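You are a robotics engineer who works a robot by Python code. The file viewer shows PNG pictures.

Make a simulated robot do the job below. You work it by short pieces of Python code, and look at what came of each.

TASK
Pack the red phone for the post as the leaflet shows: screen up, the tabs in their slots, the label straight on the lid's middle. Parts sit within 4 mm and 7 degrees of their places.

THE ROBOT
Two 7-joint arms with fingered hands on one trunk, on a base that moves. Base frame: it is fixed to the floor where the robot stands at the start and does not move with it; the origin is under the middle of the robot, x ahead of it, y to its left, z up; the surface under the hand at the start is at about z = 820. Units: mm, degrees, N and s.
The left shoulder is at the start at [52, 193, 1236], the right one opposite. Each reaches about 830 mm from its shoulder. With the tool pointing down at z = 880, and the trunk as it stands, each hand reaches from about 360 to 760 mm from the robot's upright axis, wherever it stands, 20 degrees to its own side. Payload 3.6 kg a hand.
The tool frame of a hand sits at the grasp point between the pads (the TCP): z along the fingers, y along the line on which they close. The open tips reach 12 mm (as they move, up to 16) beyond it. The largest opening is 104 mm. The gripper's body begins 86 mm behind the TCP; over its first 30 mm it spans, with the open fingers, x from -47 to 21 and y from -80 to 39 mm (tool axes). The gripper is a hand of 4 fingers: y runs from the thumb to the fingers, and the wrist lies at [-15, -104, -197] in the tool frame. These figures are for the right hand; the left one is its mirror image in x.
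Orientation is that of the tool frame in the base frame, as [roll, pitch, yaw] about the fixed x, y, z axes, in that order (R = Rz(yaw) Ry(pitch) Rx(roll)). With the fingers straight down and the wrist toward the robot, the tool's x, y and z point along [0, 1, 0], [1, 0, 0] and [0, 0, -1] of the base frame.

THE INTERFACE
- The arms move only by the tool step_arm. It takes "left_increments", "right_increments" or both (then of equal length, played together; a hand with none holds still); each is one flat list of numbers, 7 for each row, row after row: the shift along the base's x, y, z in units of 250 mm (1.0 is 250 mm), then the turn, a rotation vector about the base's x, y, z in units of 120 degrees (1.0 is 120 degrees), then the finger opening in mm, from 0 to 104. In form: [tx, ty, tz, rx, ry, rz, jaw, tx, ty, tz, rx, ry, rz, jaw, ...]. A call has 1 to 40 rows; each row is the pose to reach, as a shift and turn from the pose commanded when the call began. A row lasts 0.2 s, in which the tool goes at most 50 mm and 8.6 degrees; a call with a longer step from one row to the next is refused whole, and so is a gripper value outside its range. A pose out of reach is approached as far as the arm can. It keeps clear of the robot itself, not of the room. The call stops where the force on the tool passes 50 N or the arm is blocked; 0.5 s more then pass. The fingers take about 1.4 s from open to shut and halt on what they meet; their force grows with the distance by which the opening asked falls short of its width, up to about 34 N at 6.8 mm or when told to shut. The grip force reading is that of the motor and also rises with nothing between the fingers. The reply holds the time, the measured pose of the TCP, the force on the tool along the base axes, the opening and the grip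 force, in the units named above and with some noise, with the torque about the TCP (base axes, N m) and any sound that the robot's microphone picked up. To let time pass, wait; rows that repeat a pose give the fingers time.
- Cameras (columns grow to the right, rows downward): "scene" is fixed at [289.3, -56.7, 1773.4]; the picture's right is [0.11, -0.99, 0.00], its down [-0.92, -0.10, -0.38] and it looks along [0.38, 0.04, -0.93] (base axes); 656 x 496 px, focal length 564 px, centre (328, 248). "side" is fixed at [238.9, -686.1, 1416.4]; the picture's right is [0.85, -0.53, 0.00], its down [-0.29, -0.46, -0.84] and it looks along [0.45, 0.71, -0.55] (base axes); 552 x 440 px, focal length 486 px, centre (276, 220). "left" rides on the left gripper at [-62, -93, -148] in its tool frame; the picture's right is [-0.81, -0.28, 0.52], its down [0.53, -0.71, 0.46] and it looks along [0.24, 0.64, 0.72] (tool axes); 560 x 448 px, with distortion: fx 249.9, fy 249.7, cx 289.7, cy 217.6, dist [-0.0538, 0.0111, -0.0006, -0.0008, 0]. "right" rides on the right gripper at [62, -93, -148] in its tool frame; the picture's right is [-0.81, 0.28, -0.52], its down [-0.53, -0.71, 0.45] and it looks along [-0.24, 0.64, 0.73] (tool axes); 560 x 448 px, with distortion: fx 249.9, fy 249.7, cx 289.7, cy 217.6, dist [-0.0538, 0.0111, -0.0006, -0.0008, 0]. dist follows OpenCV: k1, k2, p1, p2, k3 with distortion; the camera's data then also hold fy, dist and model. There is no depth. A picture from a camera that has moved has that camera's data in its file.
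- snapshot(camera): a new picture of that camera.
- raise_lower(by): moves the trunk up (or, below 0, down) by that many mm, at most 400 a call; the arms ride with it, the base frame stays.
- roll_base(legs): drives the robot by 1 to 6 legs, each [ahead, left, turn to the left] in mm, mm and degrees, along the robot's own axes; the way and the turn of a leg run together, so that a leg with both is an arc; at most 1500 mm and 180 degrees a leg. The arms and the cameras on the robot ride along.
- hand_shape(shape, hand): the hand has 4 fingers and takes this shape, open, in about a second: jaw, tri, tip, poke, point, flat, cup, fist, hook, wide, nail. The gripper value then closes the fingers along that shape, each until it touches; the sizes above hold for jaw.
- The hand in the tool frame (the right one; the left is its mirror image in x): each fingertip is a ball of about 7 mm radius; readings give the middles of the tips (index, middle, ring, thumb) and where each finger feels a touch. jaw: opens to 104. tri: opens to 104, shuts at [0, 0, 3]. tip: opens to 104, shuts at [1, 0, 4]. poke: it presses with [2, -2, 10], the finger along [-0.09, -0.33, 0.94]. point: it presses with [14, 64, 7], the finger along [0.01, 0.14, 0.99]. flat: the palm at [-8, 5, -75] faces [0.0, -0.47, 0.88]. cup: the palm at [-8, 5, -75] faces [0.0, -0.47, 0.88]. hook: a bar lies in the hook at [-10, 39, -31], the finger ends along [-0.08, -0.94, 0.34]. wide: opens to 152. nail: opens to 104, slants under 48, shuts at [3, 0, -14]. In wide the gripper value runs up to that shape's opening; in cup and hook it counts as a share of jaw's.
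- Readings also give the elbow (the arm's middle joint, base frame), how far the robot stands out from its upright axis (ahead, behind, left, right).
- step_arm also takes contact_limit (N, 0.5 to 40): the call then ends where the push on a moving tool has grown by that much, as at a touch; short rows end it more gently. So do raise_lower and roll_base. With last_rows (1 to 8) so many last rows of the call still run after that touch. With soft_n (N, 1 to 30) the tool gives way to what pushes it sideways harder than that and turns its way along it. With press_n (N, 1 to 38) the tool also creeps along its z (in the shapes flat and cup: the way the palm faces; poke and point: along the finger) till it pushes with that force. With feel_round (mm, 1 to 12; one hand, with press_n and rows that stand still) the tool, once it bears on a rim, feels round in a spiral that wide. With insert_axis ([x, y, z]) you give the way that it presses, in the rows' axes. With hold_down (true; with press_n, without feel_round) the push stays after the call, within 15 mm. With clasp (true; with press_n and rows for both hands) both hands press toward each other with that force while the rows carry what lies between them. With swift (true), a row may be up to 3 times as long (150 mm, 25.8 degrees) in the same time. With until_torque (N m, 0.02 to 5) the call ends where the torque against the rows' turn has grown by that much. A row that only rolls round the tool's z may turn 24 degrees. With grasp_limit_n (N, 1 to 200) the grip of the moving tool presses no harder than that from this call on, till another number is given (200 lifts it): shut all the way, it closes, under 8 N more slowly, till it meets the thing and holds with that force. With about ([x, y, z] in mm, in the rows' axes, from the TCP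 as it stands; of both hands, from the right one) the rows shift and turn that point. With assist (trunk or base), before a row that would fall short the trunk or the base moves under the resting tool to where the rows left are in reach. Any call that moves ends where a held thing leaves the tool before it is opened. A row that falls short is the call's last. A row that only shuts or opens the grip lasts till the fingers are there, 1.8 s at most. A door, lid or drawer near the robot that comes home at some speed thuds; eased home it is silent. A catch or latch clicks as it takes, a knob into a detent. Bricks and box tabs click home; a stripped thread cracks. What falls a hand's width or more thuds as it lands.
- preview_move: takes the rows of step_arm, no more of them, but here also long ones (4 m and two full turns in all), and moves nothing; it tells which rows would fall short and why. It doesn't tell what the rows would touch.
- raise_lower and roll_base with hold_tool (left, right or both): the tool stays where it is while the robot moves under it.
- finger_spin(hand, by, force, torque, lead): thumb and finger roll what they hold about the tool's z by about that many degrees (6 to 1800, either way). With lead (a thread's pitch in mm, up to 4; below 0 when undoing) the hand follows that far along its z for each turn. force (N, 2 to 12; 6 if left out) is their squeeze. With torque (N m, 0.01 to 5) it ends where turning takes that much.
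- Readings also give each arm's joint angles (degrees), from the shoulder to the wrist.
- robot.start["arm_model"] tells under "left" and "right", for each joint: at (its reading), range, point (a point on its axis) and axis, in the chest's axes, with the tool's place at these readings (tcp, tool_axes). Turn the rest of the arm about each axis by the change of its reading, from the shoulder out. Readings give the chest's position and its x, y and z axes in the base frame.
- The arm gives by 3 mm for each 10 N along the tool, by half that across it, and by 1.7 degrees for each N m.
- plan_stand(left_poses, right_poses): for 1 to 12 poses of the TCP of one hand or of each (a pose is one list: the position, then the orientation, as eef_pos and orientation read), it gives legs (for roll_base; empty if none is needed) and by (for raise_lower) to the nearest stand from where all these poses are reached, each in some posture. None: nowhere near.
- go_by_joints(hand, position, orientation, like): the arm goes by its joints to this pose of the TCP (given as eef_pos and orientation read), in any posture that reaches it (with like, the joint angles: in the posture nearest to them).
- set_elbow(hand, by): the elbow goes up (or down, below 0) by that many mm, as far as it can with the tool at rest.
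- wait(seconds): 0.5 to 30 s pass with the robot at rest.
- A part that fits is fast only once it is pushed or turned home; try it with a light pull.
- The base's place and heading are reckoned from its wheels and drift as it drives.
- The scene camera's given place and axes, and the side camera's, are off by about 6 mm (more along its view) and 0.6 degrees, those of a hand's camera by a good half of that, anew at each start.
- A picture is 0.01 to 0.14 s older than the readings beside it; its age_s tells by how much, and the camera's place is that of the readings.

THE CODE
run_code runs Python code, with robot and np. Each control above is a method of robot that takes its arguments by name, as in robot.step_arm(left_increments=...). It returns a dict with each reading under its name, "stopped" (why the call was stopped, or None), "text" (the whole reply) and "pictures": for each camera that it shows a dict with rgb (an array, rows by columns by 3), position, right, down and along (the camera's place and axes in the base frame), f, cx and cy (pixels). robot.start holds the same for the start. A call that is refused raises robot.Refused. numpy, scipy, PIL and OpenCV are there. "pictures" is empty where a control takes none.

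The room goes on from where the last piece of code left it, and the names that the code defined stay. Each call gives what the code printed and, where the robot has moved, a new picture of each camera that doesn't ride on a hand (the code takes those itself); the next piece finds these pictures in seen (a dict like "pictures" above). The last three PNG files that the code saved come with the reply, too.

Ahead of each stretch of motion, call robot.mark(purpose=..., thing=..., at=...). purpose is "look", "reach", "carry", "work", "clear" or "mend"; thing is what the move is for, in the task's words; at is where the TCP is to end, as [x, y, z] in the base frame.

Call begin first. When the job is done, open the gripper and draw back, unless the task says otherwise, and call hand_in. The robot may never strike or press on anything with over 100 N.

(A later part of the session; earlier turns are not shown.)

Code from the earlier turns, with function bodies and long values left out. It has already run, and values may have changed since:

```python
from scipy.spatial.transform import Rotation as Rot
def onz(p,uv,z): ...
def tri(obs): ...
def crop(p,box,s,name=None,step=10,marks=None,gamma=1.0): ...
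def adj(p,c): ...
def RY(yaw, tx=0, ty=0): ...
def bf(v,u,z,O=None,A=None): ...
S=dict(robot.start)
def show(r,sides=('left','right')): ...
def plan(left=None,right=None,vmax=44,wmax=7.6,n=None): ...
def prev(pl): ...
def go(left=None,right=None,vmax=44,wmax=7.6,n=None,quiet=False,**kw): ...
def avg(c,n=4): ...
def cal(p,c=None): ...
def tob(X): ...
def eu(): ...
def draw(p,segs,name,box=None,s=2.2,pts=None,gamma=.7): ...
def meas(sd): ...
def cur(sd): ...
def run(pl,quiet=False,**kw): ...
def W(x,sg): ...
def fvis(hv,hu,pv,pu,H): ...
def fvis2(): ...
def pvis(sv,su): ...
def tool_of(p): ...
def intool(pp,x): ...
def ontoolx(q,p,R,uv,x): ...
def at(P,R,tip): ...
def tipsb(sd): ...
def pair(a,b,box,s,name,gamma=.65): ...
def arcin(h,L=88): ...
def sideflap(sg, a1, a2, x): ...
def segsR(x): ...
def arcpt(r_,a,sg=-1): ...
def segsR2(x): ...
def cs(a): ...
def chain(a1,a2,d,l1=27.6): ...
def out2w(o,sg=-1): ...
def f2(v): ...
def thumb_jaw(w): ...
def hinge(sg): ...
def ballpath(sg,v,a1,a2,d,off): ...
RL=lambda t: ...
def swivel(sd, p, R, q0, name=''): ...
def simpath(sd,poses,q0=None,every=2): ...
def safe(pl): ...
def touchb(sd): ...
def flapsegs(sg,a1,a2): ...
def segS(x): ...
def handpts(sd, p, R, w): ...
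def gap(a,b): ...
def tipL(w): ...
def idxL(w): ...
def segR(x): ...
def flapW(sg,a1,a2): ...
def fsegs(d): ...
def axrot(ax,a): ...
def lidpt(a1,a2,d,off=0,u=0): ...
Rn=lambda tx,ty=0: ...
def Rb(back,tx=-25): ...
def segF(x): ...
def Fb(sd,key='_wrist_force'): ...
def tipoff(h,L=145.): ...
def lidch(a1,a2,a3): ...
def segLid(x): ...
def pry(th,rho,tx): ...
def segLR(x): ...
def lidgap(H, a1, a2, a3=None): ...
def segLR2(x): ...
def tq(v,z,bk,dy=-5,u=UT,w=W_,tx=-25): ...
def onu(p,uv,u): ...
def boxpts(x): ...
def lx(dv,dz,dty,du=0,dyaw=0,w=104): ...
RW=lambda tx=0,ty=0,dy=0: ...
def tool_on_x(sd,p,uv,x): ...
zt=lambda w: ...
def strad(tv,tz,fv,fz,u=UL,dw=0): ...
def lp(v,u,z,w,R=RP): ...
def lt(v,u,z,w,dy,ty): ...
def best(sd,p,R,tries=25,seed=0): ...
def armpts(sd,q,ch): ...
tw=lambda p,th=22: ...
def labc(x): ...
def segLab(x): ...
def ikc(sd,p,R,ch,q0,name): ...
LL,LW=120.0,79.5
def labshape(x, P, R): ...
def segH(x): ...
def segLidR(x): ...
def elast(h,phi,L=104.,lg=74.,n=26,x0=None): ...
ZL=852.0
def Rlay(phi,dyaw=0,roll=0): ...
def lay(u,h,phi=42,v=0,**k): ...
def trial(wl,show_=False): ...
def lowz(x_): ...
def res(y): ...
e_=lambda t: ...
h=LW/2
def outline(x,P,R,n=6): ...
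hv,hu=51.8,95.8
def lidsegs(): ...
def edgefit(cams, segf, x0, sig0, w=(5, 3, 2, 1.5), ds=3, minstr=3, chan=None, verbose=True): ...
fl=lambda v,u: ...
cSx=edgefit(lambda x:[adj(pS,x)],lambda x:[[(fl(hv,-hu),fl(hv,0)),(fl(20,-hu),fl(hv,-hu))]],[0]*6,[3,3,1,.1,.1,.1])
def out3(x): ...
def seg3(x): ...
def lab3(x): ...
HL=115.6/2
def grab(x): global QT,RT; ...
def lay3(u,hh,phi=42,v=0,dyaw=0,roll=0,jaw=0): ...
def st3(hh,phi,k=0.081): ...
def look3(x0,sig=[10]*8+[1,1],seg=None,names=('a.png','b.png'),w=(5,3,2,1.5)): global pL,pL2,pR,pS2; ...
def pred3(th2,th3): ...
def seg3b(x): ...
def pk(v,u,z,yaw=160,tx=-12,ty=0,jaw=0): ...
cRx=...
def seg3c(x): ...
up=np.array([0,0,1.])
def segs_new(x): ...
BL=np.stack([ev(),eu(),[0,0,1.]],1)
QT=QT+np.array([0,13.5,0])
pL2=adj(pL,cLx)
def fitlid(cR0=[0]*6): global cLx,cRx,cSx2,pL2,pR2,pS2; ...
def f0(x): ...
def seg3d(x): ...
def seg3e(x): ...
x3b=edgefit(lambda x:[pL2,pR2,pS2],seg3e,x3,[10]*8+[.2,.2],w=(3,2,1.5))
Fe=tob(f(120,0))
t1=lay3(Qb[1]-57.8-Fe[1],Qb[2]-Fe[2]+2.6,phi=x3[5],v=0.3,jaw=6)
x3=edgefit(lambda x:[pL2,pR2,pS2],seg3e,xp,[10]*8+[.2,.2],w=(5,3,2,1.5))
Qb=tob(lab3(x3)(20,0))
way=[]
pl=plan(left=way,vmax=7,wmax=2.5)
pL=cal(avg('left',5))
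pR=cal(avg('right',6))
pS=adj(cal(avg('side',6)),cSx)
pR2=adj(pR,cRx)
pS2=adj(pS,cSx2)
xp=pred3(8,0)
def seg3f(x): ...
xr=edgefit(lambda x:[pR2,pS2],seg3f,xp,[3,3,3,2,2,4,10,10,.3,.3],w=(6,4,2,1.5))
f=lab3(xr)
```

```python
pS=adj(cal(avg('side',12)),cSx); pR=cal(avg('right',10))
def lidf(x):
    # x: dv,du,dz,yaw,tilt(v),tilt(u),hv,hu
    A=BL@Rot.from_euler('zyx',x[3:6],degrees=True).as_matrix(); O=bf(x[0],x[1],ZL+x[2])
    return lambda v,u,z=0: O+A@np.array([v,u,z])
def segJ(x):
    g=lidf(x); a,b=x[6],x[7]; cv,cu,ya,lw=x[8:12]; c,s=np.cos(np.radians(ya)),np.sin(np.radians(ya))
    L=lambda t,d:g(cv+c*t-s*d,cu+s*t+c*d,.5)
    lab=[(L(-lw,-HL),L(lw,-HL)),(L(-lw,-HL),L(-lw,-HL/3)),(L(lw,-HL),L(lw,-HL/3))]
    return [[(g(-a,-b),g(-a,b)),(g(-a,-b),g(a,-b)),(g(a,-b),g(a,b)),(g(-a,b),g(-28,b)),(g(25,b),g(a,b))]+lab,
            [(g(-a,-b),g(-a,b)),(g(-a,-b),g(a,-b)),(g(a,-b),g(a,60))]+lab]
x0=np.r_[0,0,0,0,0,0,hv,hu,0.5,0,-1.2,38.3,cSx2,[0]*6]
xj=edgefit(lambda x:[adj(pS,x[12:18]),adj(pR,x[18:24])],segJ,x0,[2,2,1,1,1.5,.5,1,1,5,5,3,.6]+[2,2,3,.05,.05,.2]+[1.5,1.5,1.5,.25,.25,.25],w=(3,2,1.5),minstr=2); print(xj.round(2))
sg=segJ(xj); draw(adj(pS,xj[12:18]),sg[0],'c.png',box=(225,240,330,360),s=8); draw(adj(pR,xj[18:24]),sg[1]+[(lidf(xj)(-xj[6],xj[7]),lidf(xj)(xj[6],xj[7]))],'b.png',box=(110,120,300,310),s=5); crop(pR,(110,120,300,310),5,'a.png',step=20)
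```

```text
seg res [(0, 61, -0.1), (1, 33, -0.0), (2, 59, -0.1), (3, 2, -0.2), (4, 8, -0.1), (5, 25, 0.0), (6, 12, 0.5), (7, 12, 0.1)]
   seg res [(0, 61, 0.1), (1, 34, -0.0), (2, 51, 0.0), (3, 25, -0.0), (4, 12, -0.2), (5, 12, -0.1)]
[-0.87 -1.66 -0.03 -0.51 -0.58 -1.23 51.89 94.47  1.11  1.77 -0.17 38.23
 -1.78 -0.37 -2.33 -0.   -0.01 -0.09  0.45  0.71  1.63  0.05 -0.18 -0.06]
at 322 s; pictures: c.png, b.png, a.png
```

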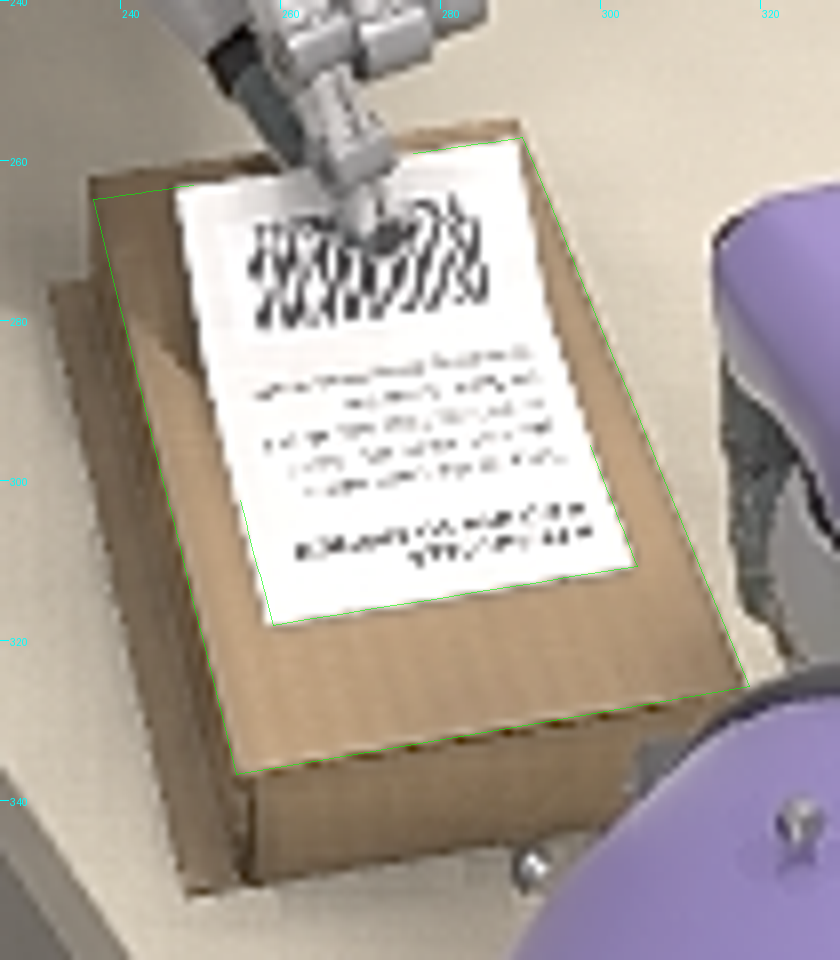

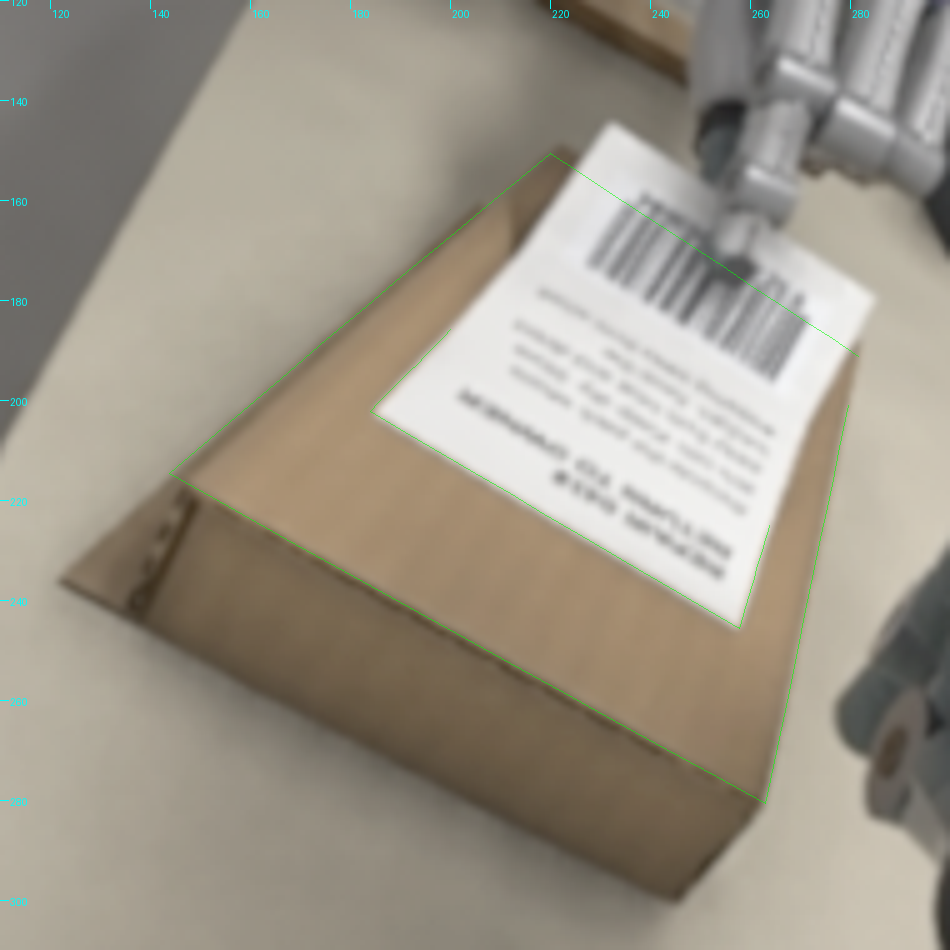

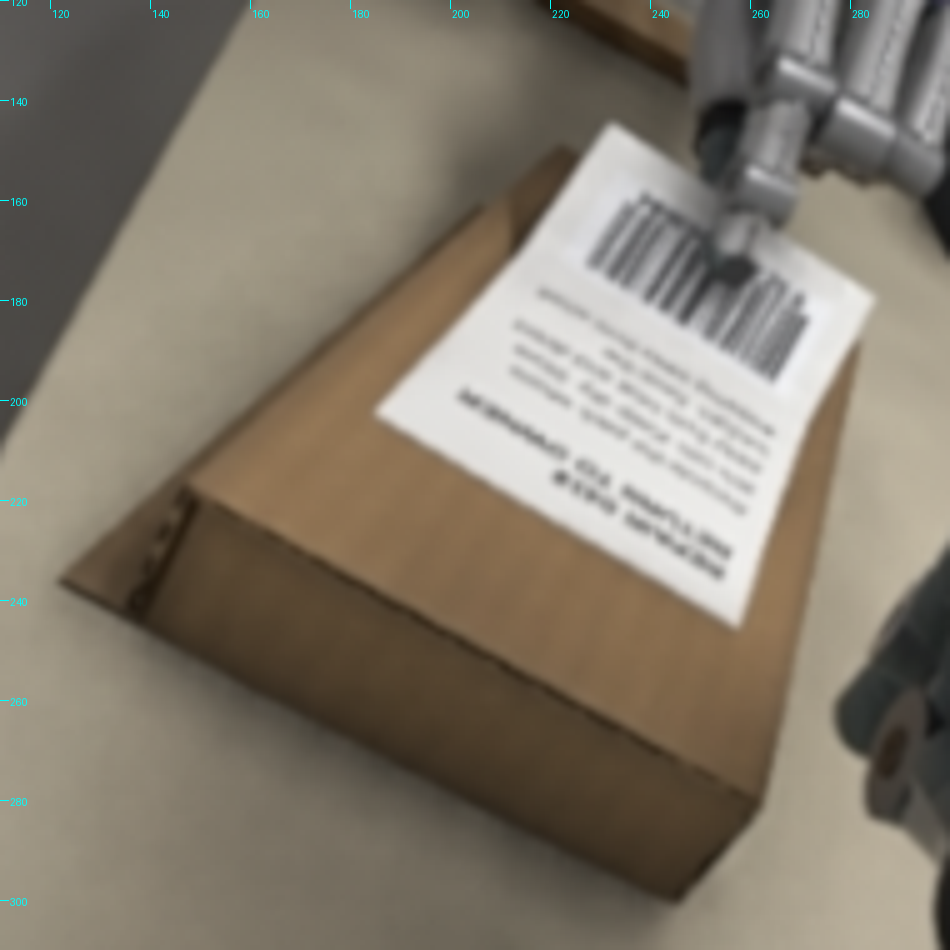

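```python
import cv2
def hom(p,lc,pts):
    und=lambda uv: np.array([tob(onz(p,u,ZL))[:2] for u in uv],np.float32)
    H=cv2.getPerspectiveTransform(und(lc),np.float32([[-hv,hu],[hv,hu],[hv,-hu],[-hv,-hu]])); print(' raw lid',und(lc).round(1).tolist())
    return cv2.perspectiveTransform(und(pts)[None],H)[0].round(1)
print(hom(pS,[(236,262.2),(289.7,254.8),(318.3,325.6),(254.8,336.5)],[(258.4,318),(304.2,310.6)]))
print(hom(pR,[(222,148.5),(282,188),(262.5,280),(147,217)],[(184.7,202.3),(257.7,245.5)]))
def segJ(x):
    g=lidf(x); a,b=x[6],x[7]; cv,cu,ya,lw=x[8:12]; c,s=np.cos(np.radians(ya)),np.sin(np.radians(ya))
    L=lambda t,d:g(cv+c*t-s*d,cu+s*t+c*d,.5)
    lab=[(L(-lw,-HL),L(lw,-HL)),(L(-lw,-HL),L(-lw,-HL/3)),(L(lw,-HL),L(lw,-HL/3))]
    return [[(g(-a,-b),g(-a,b)),(g(-a,-b),g(a,-b)),(g(a,-b),g(a,50)),(g(-a,b),g(-33,b)),(g(30,b),g(a,b))]+lab,
            [(g(-a,50),g(-a,b)),(g(-a,-b),g(a,-b)),(g(a,-b),g(a,60)),(g(-a,b),g(-a+7,b))]+lab]
x0=np.r_[0,0,0,0,0,0,hv,hu,0.5,0,-1.2,38.3,cSx2,[0,0,0,0,0,0]]
xj=edgefit(lambda x:[adj(pS,x[12:18]),adj(pR,x[18:24])],segJ,x0,[2,2,1,1,1.,.2,.5,.5,5,5,3,.6]+[2,2,3,.05,.05,.2]+[1.5,1.5,1.5,.25,.25,.25],w=(1.5,1.5,1),minstr=2); print(xj.round(2))
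sg=segJ(xj); draw(adj(pS,xj[12:18]),sg[0],'c.png',box=(225,240,330,360),s=8); draw(adj(pR,xj[18:24]),sg[1],'b.png',box=(110,120,300,310),s=5)
```

```text
raw lid [[-50.29999923706055, 98.0], [53.70000076293945, 97.30000305175781], [52.0, -93.9000015258789], [-51.099998474121094, -93.80000305175781]]
[[-38.7 -57.3]
 [ 38.7 -57.5]]
 raw lid [[-52.0, 100.0], [51.20000076293945, 102.0999984741211], [50.5, -93.30000305175781], [-52.099998474121094, -94.19999694824219]]
[[-38.7 -56.4]
 [ 39.3 -57.5]]
   seg res [(0, 59, -0.0), (1, 33, 0.1), (2, 48, -0.0), (3, 6, 0.0), (4, 7, -0.0), (5, 25, -0.1), (6, 12, -0.0), (7, 12, 0.1)]
   seg res [(0, 15, -0.1), (1, 34, -0.0), (2, 51, 0.0), (3, 2, 0.2), (4, 25, 0.0), (5, 12, 0.0), (6, 12, -0.0)]
[-0.24  0.72  0.09 -0.22 -0.28 -0.02 51.63 95.95  0.5  -0.28 -0.25 38.51
 -1.15  0.81  1.37 -0.01 -0.01 -0.15  0.16  0.59 -0.56 -0.09 -0.08 -0.03]
at 322 s; pictures: c.png, b.png
```

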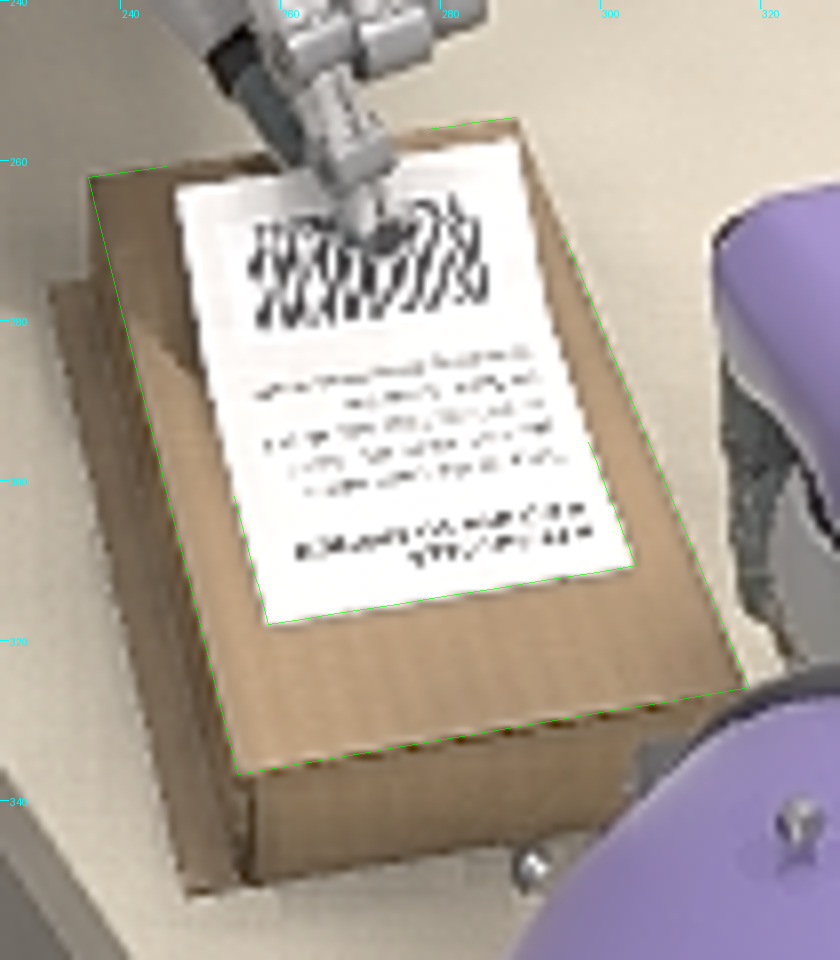

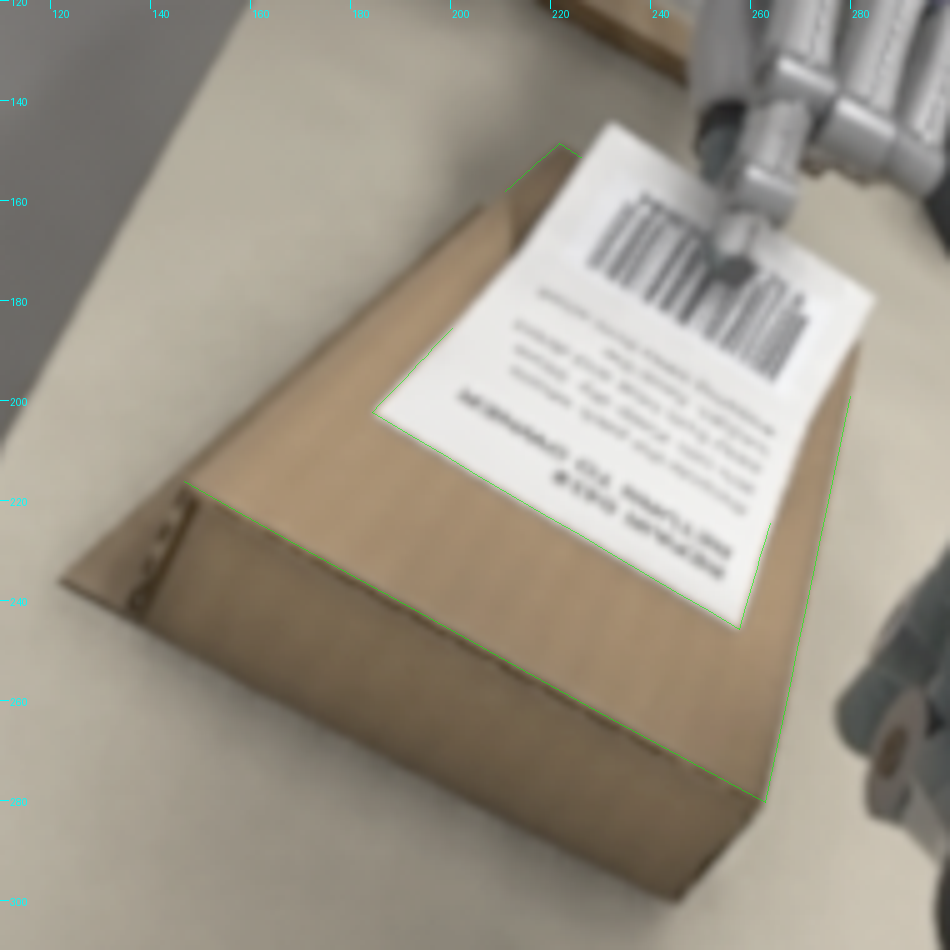

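```python
TX=-33
PK=np.array([2.5,1,3.])+8.5*(RY(160,TX).T@np.array([0,0,-1.])); print(PK.round(1))
tp=pk(0,1,ZL+15,160,TX,jaw=104)
P,R=cur('left'); lc=(P+[0,0,-2.8],R,0)
pl=safe(plan(left=[lc],right=[pk(22,-42,ZL+28,160,-29,jaw=104),tp],vmax=24,wmax=5)); prev(pl)
o=simpath('right',pl['right'],every=2)
p,R_r,_=tp
print('cam',tob(p+R_r@[62,-93,-148]).round(),'wrist',tob(p+R_r@[-15,-104,-197]).round(),'knuckle',tob(p+R_r@[0,41,-40]).round(),'thumb',tob(p+R_r@[0,-55,-55]).round())
for nm,uvs in(('DIP',((261.5,158),(270.5,258.5))),('PIP',((271,137),(264,246))),('tip',((256,174),(273.5,269))),('mid PIP',((282,145),(274,246.5))),('ring',((294,154),(282,240)))):
    print(nm,tob(tri([(adj(pR,xj[18:24]),uvs[0]),(adj(pS,xj[12:18]),uvs[1])])[0] if isinstance(tri([(pR,uvs[0]),(pS,uvs[1])]),tuple) else tri([(pR,uvs[0]),(pS,uvs[1])])).round())
tipsb('left')
```

```text
[ 2.5 -3.6 10.1]
left elbow y max 141 err 0.001 q end [  58.    0.  -47.   48.  118.  -89. -107.]
rows {'left': 7, 'right': 7} every row is in reach
left fingertips at the last pose, as now bent (base frame): [[588.0, -107.0, 875.0], [602.0, -56.0, 907.0], [619.0, -50.0, 911.0], [591.0, -101.0, 868.0]]
right fingertips at the last pose, as now bent (base frame): [[576.0, -134.0, 875.0], [577.0, -168.0, 915.0], [590.0, -180.0, 920.0], [564.0, -159.0, 910.0]]
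    0 [-22.  35.  30. 125.  94. -54. -61.] 0.0 [ 275. -515. 1040.]
    2 [-19.  32.  24. 127.  92. -50. -61.] 0.0 [ 274. -500. 1024.]
    4 [-16.  29.  17. 128.  88. -46. -61.] 0.0 [ 273. -481. 1006.]
    6 [-14.  27.  13. 127.  86. -44. -63.] 0.001 [ 271. -467.  995.]
cam [ -62. -159.  951.] wrist [  15. -196.  986.] knuckle [  3.  11. 933.] thumb [  1. -78. 894.]
DIP [  1.  38. 895.]
PIP [ -6.  47. 918.]
tip [  5.  30. 877.]
mid PIP [  9.  38. 921.]
ring [ 29.  63. 914.]
left thumb [  2.7  38.7 870.6] index [  0.7  32.  877.6]
at 322 s; pictures: scene, side
```

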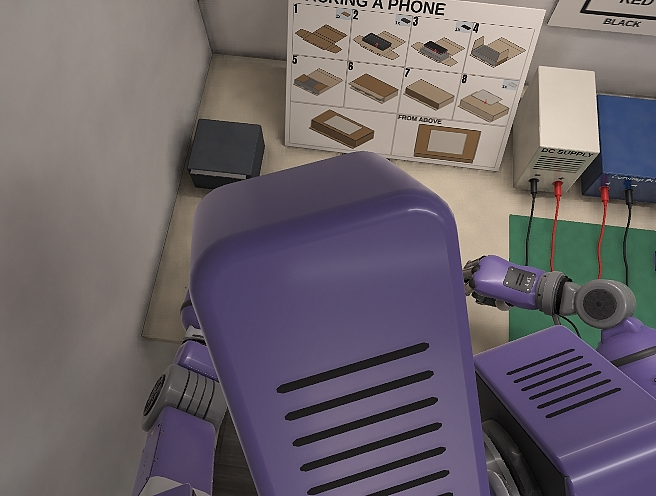

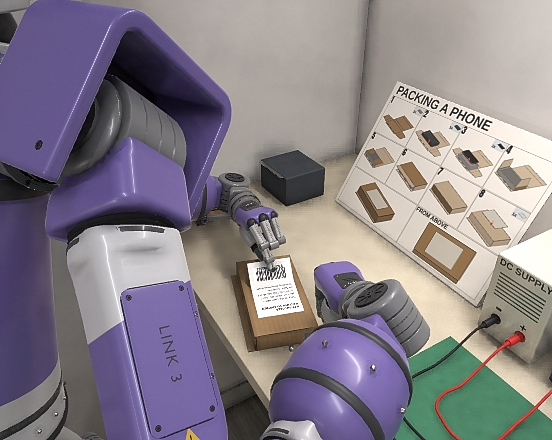

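```python
td=pk(0,1,ZL-3,160,TX,jaw=104)
robot.mark(purpose='work',thing='label',at=[round(float(a)) for a in td[0]])
r=run(pl,quiet=True); print(r['stopped'],S['right_wrist_force'],S['left_wrist_force'])
r=go(right=[td],vmax=5,contact_limit=3)
tipsb('right')
if r['stopped'] and tob(meas('right')[0]+meas('right')[1]@PK)[2]<ZL+6:
    P,R=meas('right')
    r=run({'right':[(P,R,104)]*6},press_n=18,insert_axis=[0,0,-1],hold_down=True); tipsb('right'); show(r,['left'])
pR=cal(avg('right',4)); pL=cal(avg('left',4)); crop(pR,(140,130,380,400),3.6,'b.png',step=20); crop(pL,(220,140,440,380),4,'a.png',step=20,gamma=.8)
```

```text
None [-0.4, -0.1, 0.0] [-0.8, 0.6, 0.1]
t 325.1 stopped stopped in row 5 (right hand): the force on the tool changed by as much as was asked; the commanded pose now lies on the row's line, as far along as the tool got
  right [577.2, -139.3, 862.2] [146.9, -0.1, 160.2] F [0.2, 1.0, 1.3] M [0.01, 0.0, -0.02] w 0.1 0.1 
     q [-13.0, 26.1, 11.7, 123.5, 87.8, -44.0, -66.7] elb [271.2, -461.5, 990.3] tips [[1.4, 1.0, 3.5], [-8.2, -4.1, -46.9], [-24.7, -7.1, -55.8], [5.7, -3.0, -40.9]]
  > left_touch: [[-1.1, -0.1, 2.2], -, -, [-1.0, -0.6, 3.3]]
  > right_touch: [[1.7, -1.9, 8.0], -, -, -]
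  > right joints allow a turn about the tool's z of: [40.0, -260.0]
  > stops so far: 1
  > stopped in row 5 (right hand): the force on the tool changed by as much as was asked; the commanded pose now lies on the row's line, as far along as the tool got
right thumb [ -3.7 -25.9 894.8] index [  0.8   1.7 859.8]
t 326.6 stopped None
  right [578.1, -139.4, 858.4] [146.3, 0.0, 160.2] F [-1.8, -2.4, 17.8] M [0.09, 0.01, 0.0] w 0.1 0.0 
     q [-13.0, 25.7, 11.7, 122.4, 89.4, -43.9, -68.8] elb [270.8, -464.1, 988.9] tips [[1.9, 2.3, 3.6], [-8.2, -4.1, -46.9], [-24.7, -7.1, -55.8], [5.7, -3.0, -40.9]]
  > left_mean force: [0.26, -1.73, 0.07]
  > left_touch: [[-0.8, 0.5, 1.8], -, -, [-1.4, -1.4, 3.2]]
  > right_mean force: [-0.79, -1.23, 13.15]
  > right_still pressing with: 18
  > right_touch: [[2.2, 2.0, 8.1], -, -, -]
  > right joints allow a turn about the tool's z of: [40.0, -260.0]
  > stops so far: 1
right thumb [ -2.9 -26.  890.8] index [  1.2   3.  856.7]
t 326.6 stopped None
  left [589.9, -104.6, 872.6] [126.3, -3.8, -6.6] F [0.4, -1.8, 0.7] M [0.02, 0.02, -0.03] w 3.1 9.5 
     q [58.1, -0.1, -46.7, 47.1, 117.7, -88.9, -107.7] elb [357.8, 138.9, 1002.3] tips [[-2.6, 3.4, 2.9], [8.2, -2.0, -58.0], [24.7, -3.4, -65.6], [0.4, -6.0, 2.2]]
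  > left_mean force: [0.26, -1.73, 0.07]
  > left_touch: [[-0.8, 0.5, 1.8], -, -, [-1.4, -1.4, 3.2]]
  > right_mean force: [-0.79, -1.23, 13.15]
  > right_still pressing with: 18
  > right_touch: [[2.2, 2.0, 8.1], -, -, -]
  > right joints allow a turn about the tool's z of: [40.0, -260.0]
  > stops so far: 1
at 327 s; pictures: scene, side, b.png, a.png
```

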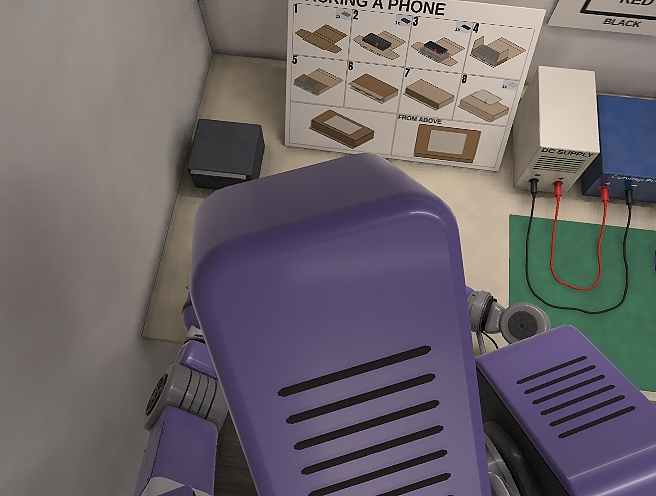

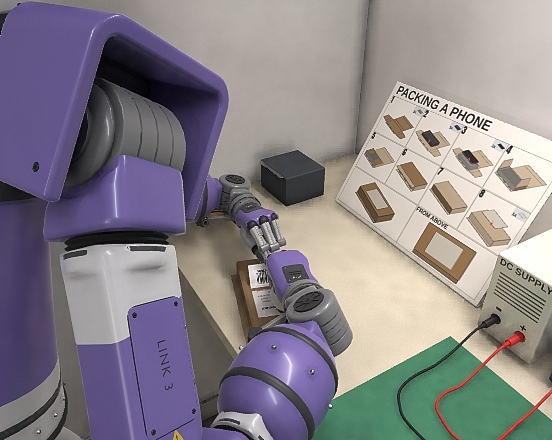

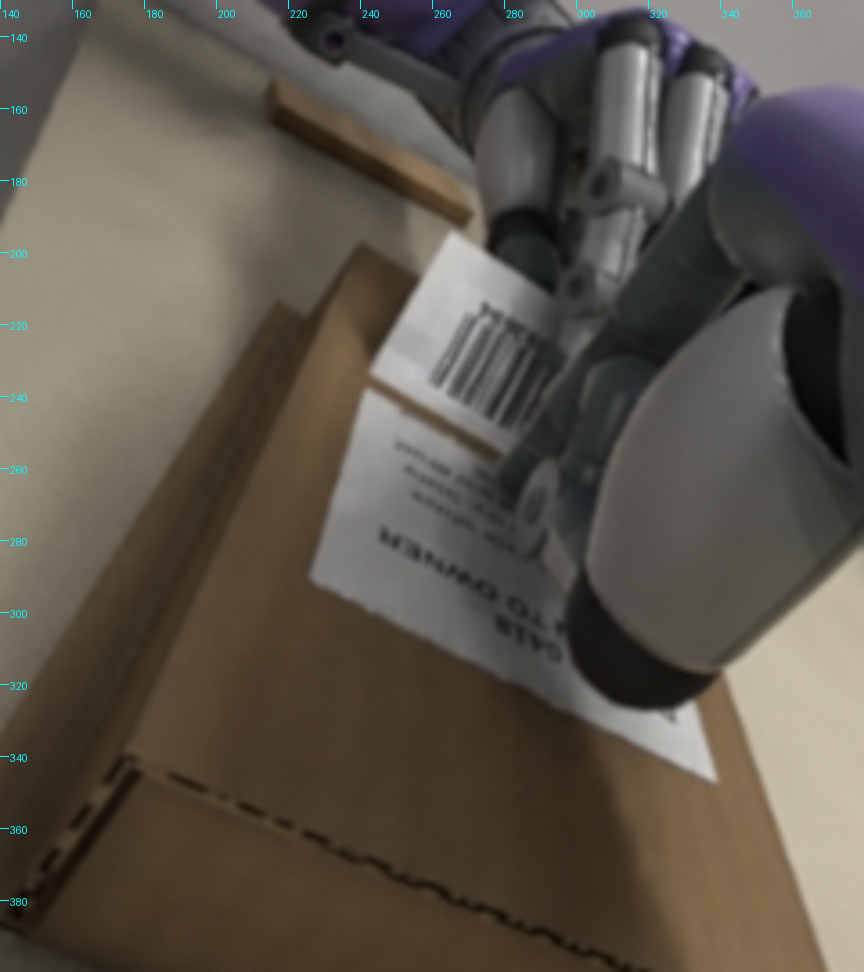

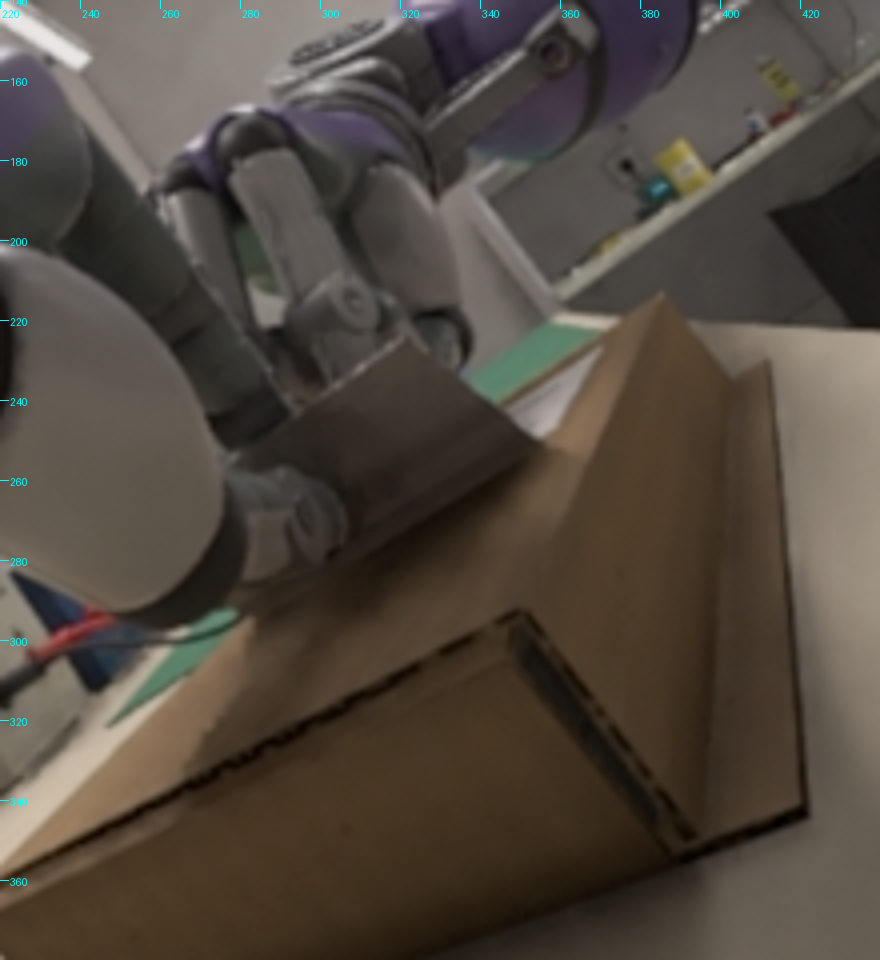

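```python
P,R=cur('left'); y=R[:,1]
ps=[(P+y*3.5,R,6),(P+y*6.5,R,11),(P+y*7.3,R,11),(P+y*7.3,R,11)]
d=np.cos(np.radians(40))*eu()+np.sin(np.radians(40))*up
robot.mark(purpose='clear',thing='label',at=[round(float(a)) for a in ps[-1][0]+d*32])
r=run({'left':ps}); tipsb('left'); print(S['right_wrist_force'])
if S['left_grasp_force']<3:
    P,R=cur('left'); r=run({'left':[(P+d*s,R,11) for s in(2,5,8,12,16,20,24,28,32)]},contact_limit=8); tipsb('left'); show(r,['right'])
pR=cal(avg('right',4)); pL=cal(avg('left',4)); crop(pR,(140,130,380,400),3.6,'b.png',step=20); crop(pL,(220,140,440,380),4,'a.png',step=20,gamma=.8)
```

```text
t 328.6 stopped None
  left [590.5, -108.0, 879.2] [126.3, -3.8, -6.6] F [-0.2, -1.0, -2.0] M [0.01, 0.01, -0.02] w 10.3 0.1 
     q [57.7, 0.2, -46.6, 49.4, 117.6, -88.1, -106.1] elb [354.9, 137.6, 999.6] tips [[-0.6, 7.7, 3.0], [8.2, -2.0, -58.0], [24.7, -3.4, -65.6], [-0.5, -10.9, 2.8]]
  > left_touch: [-, -, -, [-1.7, -4.3, 5.1]]
  > right_still pressing with: 18
  > right_touch: [[3.0, 1.0, 9.7], -, -, -]
  > left joints allow a turn about the tool's z of: [70.0, -70.0]
  > stops so far: 1
left thumb [  3.8  37.  868.7] index [  5.1  25.8 883.6]
[-1.8, -1.4, 18.3]
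t 330.6 stopped stopped in row 7 (left hand): the force on the tool changed by as much as was asked; the commanded pose now lies on the row's line, as far along as the tool got
  left [594.4, -97.1, 887.6] [126.3, -3.8, -6.5] F [-1.7, -1.1, -3.5] M [0.04, 0.01, 0.04] w 10.2 0.1 
     q [58.5, 0.9, -45.7, 50.0, 117.8, -89.1, -105.0] elb [353.8, 144.4, 1001.2] tips [[-0.6, 7.7, 3.0], [8.2, -2.0, -58.0], [24.7, -3.4, -65.6], [0.1, -7.3, 1.1]]
  > left_touch: [-, -, -, [-2.0, -0.3, 3.2]]
  > right_still pressing with: 18
  > right_touch: [[3.3, 3.3, 8.1], -, -, -]
  > left joints allow a turn about the tool's z of: [70.0, -70.0]
  > stops so far: 1
  > stopped in row 7 (left hand): the force on the tool changed by as much as was asked; the commanded pose now lies on the row's line, as far along as the tool got
left thumb [  4.4  47.9 881.1] index [  5.2  37.4 892. ]
t 330.6 stopped stopped in row 7 (left hand): the force on the tool changed by as much as was asked; the commanded pose now lies on the row's line, as far along as the tool got
  right [577.6, -137.9, 856.9] [146.1, 0.2, 160.2] F [4.4, 4.2, 16.4] M [0.14, -0.01, -0.01] w 0.1 0.1 
     q [-12.5, 25.5, 11.3, 122.0, 89.4, -43.7, -69.3] elb [269.1, -458.3, 989.1] tips [[2.5, 5.0, 4.4], [-8.2, -4.1, -46.9], [-24.7, -7.1, -55.8], [5.7, -3.0, -40.9]]
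  > left_touch: [-, -, -, [-2.0, -0.3, 3.2]]
  > right_still pressing with: 18
  > right_touch: [[3.3, 3.3, 8.1], -, -, -]
  > left joints allow a turn about the tool's z of: [70.0, -70.0]
  > stops so far: 1
  > stopped in row 7 (left hand): the force on the tool changed by as much as was asked; the commanded pose now lies on the row's line, as far along as the tool got
at 331 s; pictures: scene, side, b.png, a.png
```

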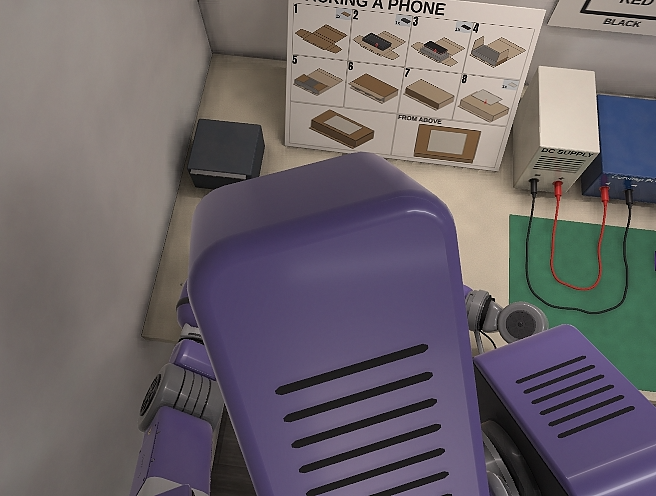

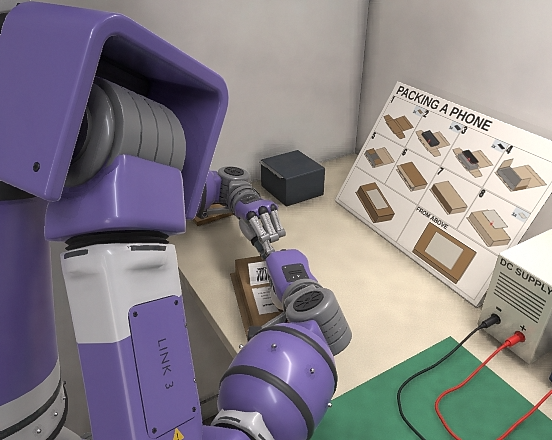

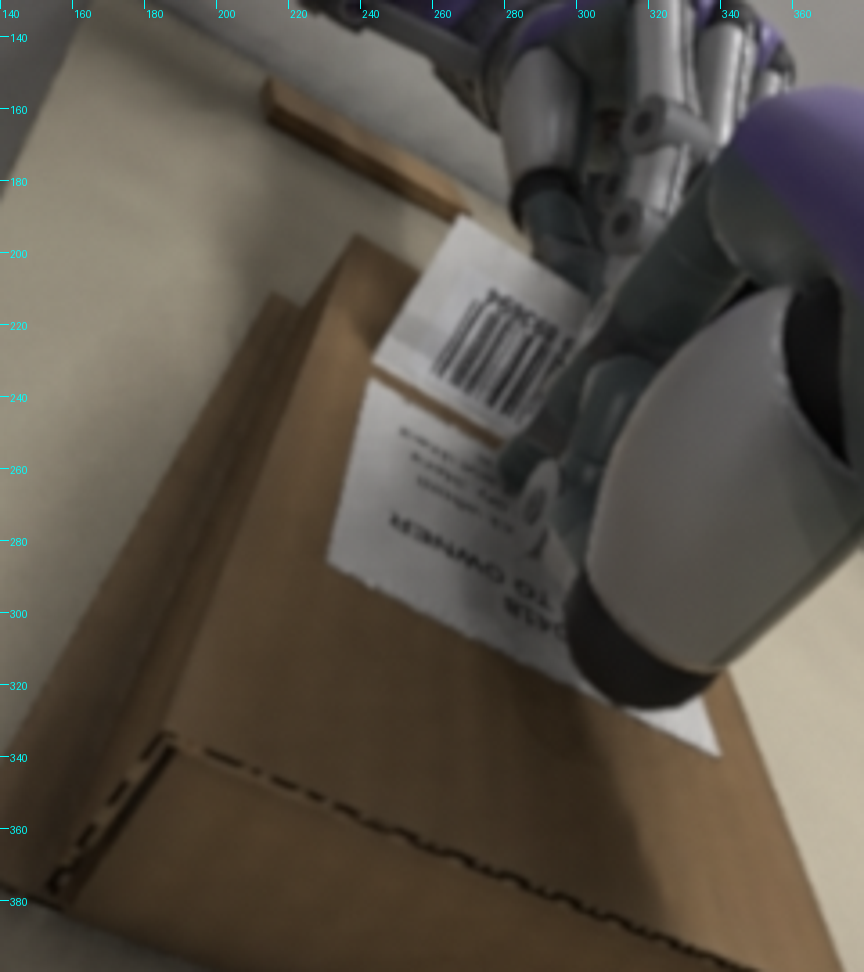

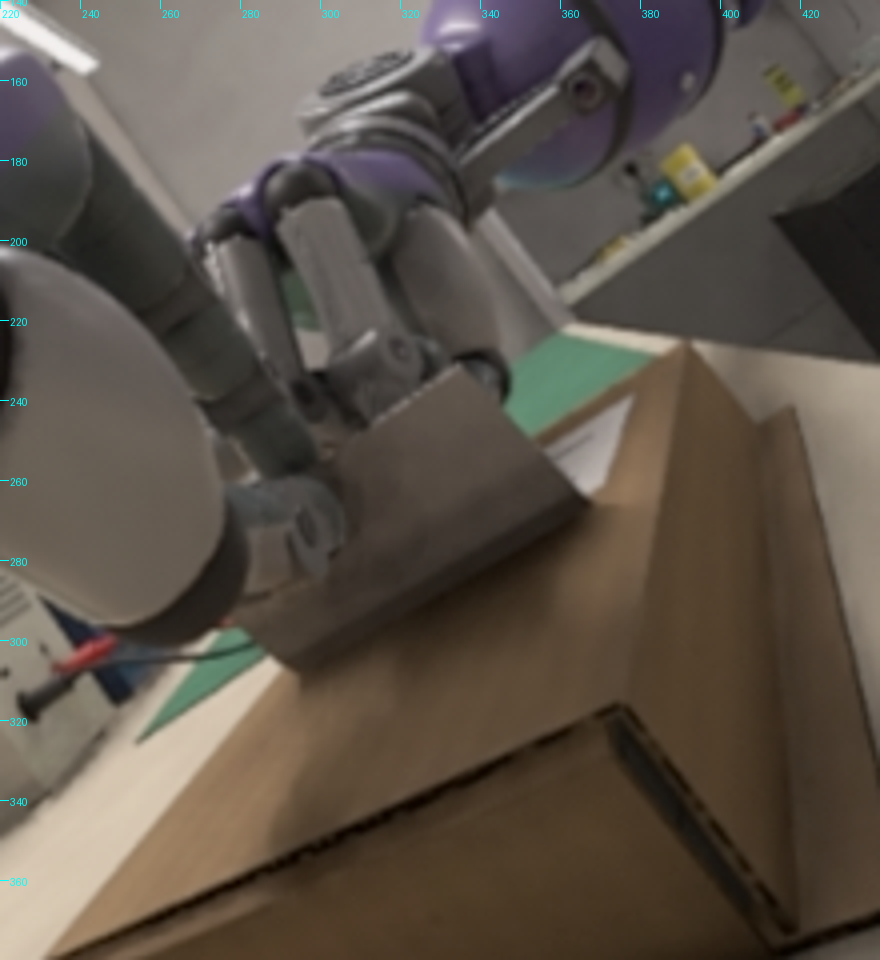

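```python
pR=cal(avg('right',8)); pL=cal(avg('left',6))
def segK(x):
    g=lidf(x); a,b=x[6],x[7]; cv,cu,ya,lw=x[8:12]; c,s=np.cos(np.radians(ya)),np.sin(np.radians(ya))
    L=lambda t,d:g(cv+c*t-s*d,cu+s*t+c*d,.2)
    return [[(g(-a,-b),g(-a,b)),(g(-a,-b),g(20,-b)),(g(a,-90),g(a,-45)),(g(-a,b),g(-a+14,b)),(L(-lw,-HL),L(5,-HL)),(L(28,-HL),L(lw,-HL)),(L(-lw,-HL),L(-lw,HL/3-5)),(L(lw,-HL),L(lw,-HL+10))]]
cr=[((239.5,195),(-hv,hu)),((184,333.5),(-hv,-hu))]
print([tob(onz(pR,uv,ZL)).round(1) for uv in((239.5,195),(184,333.5),(230.5,285.5),(340,340),(243,235))])
x0=np.r_[0,3,0,0,0,0,51.65,95.95,0.5,0,0,38.4]
xk=edgefit(lambda x:[pR],segK,x0,[5,5,1.5,2,.3,.2,.1,.1,5,5,3,.2],w=(5,3,2,1.5),minstr=1.5); print(xk.round(2))
draw(pR,segK(xk)[0],'b.png',box=(130,170,390,448),s=3.8); crop(pL,(250,215,380,320),7.5,'a.png',step=10,gamma=.65)
```

```text
[array([-51.4, 101.9, 852. ]), array([-48.6, -88.5, 852. ]), array([-35.8, -48.8, 852. ]), array([ 40.8, -46.8, 852. ]), array([-36.2,  15.8, 852. ])]
   seg res [(0, 59, -0.1), (1, 22, 0.2), (2, 14, 0.0), (3, 4, 0.1), (4, 14, -0.1), (5, 3, 0.7), (6, 24, 0.0), (7, 3, -0.1)]
[ 1.3   9.11 -0.67  1.32  0.02  0.15 51.61 95.95  0.97  0.97 -0.37 38.58]
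at 331 s; pictures: b.png, a.png
```

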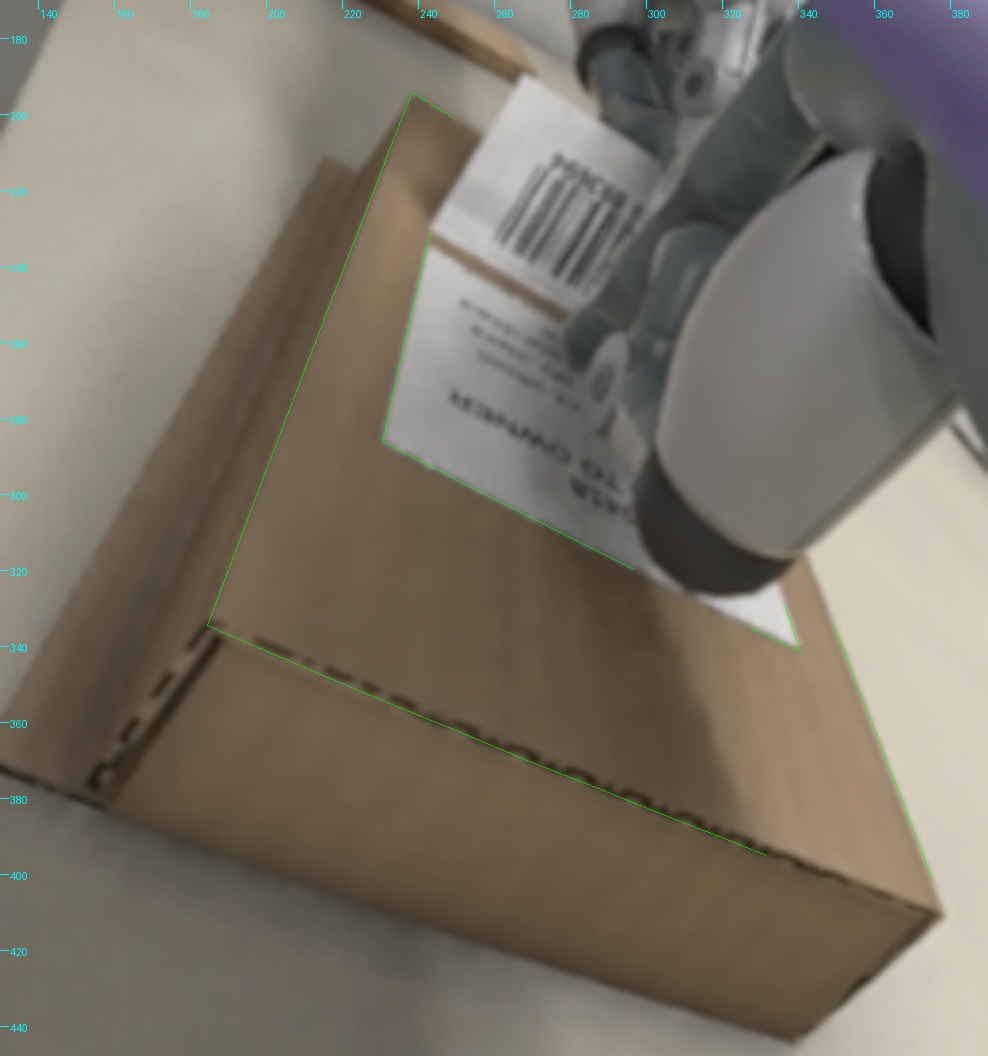

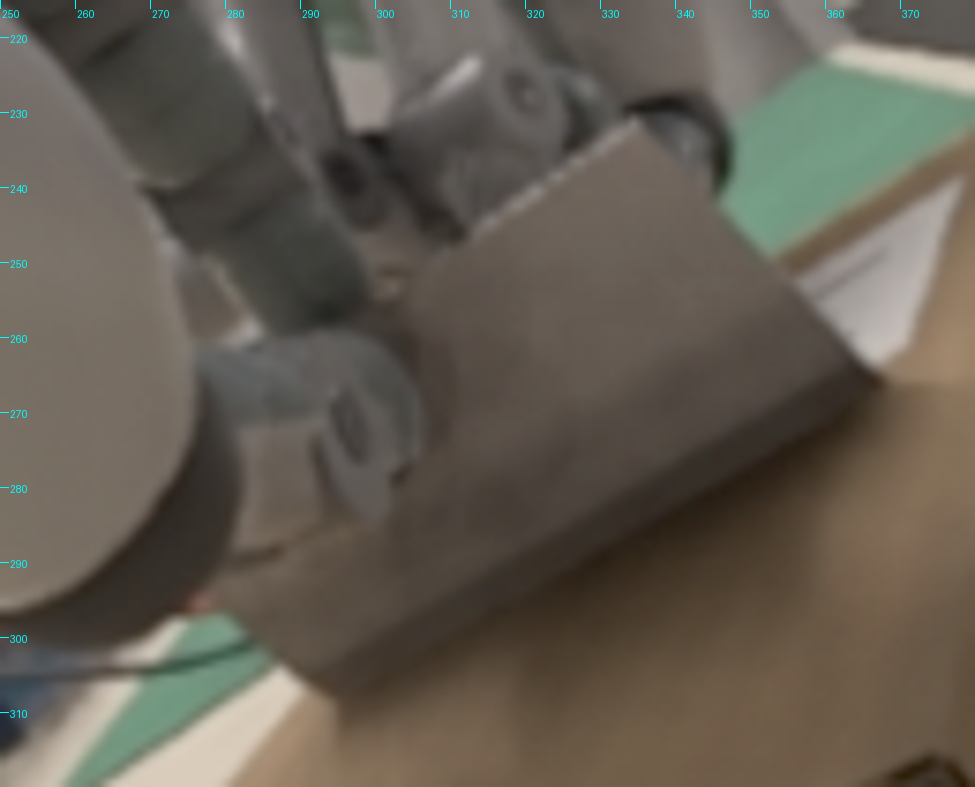

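```python
P,R=cur('left'); d=np.cos(np.radians(62))*eu()+np.sin(np.radians(62))*up
robot.mark(purpose='clear',thing='label',at=[round(float(a)) for a in P+d*26])
r=run({'left':[(P+d*s,R,11) for s in(3,6,10,14,18,22,26)]},contact_limit=8); tipsb('left'); show(r,['right'])
pR=cal(avg('right',6)); pL=cal(avg('left',4)); crop(pR,(140,130,380,400),3.6,'b.png',step=20); crop(pL,(220,160,460,400),4,'a.png',step=20,gamma=.8)
```

```text
t 333.4 stopped None
  left [597.9, -86.2, 912.8] [126.3, -3.8, -6.6] F [0.2, -0.4, 0.4] M [0.01, 0.0, 0.03] w 9.8 0.1 
     q [59.2, 2.8, -44.4, 54.8, 118.3, -89.1, -100.5] elb [354.1, 158.0, 1004.8] tips [[-0.8, 12.9, 3.8], [9.0, -3.6, -46.4], [24.8, -7.5, -55.5], [0.2, -13.0, 3.3]]
  > right_still pressing with: 18
  > right_touch: [[3.3, 1.2, 8.5], -, -, -]
  > left joints allow a turn about the tool's z of: [80.0, -70.0]
  > stops so far: 1
left thumb [  4.2  61.  900.4] index [  5.3  45.1 920.9]
t 333.4 stopped None
  right [578.5, -134.9, 857.6] [146.0, 0.0, 160.2] F [1.4, 6.3, 17.8] M [0.15, 0.0, -0.02] w 0.1 0.0 
     q [-12.5, 25.6, 11.3, 122.2, 89.2, -43.7, -68.7] elb [272.0, -458.9, 986.2] tips [[1.7, 1.8, 2.7], [-8.2, -4.1, -46.9], [-24.7, -7.1, -55.8], [5.7, -3.0, -40.9]]
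  > right_still pressing with: 18
  > right_touch: [[3.3, 1.2, 8.5], -, -, -]
  > left joints allow a turn about the tool's z of: [80.0, -70.0]
  > stops so far: 1
at 333 s; pictures: scene, side, b.png, a.png
```

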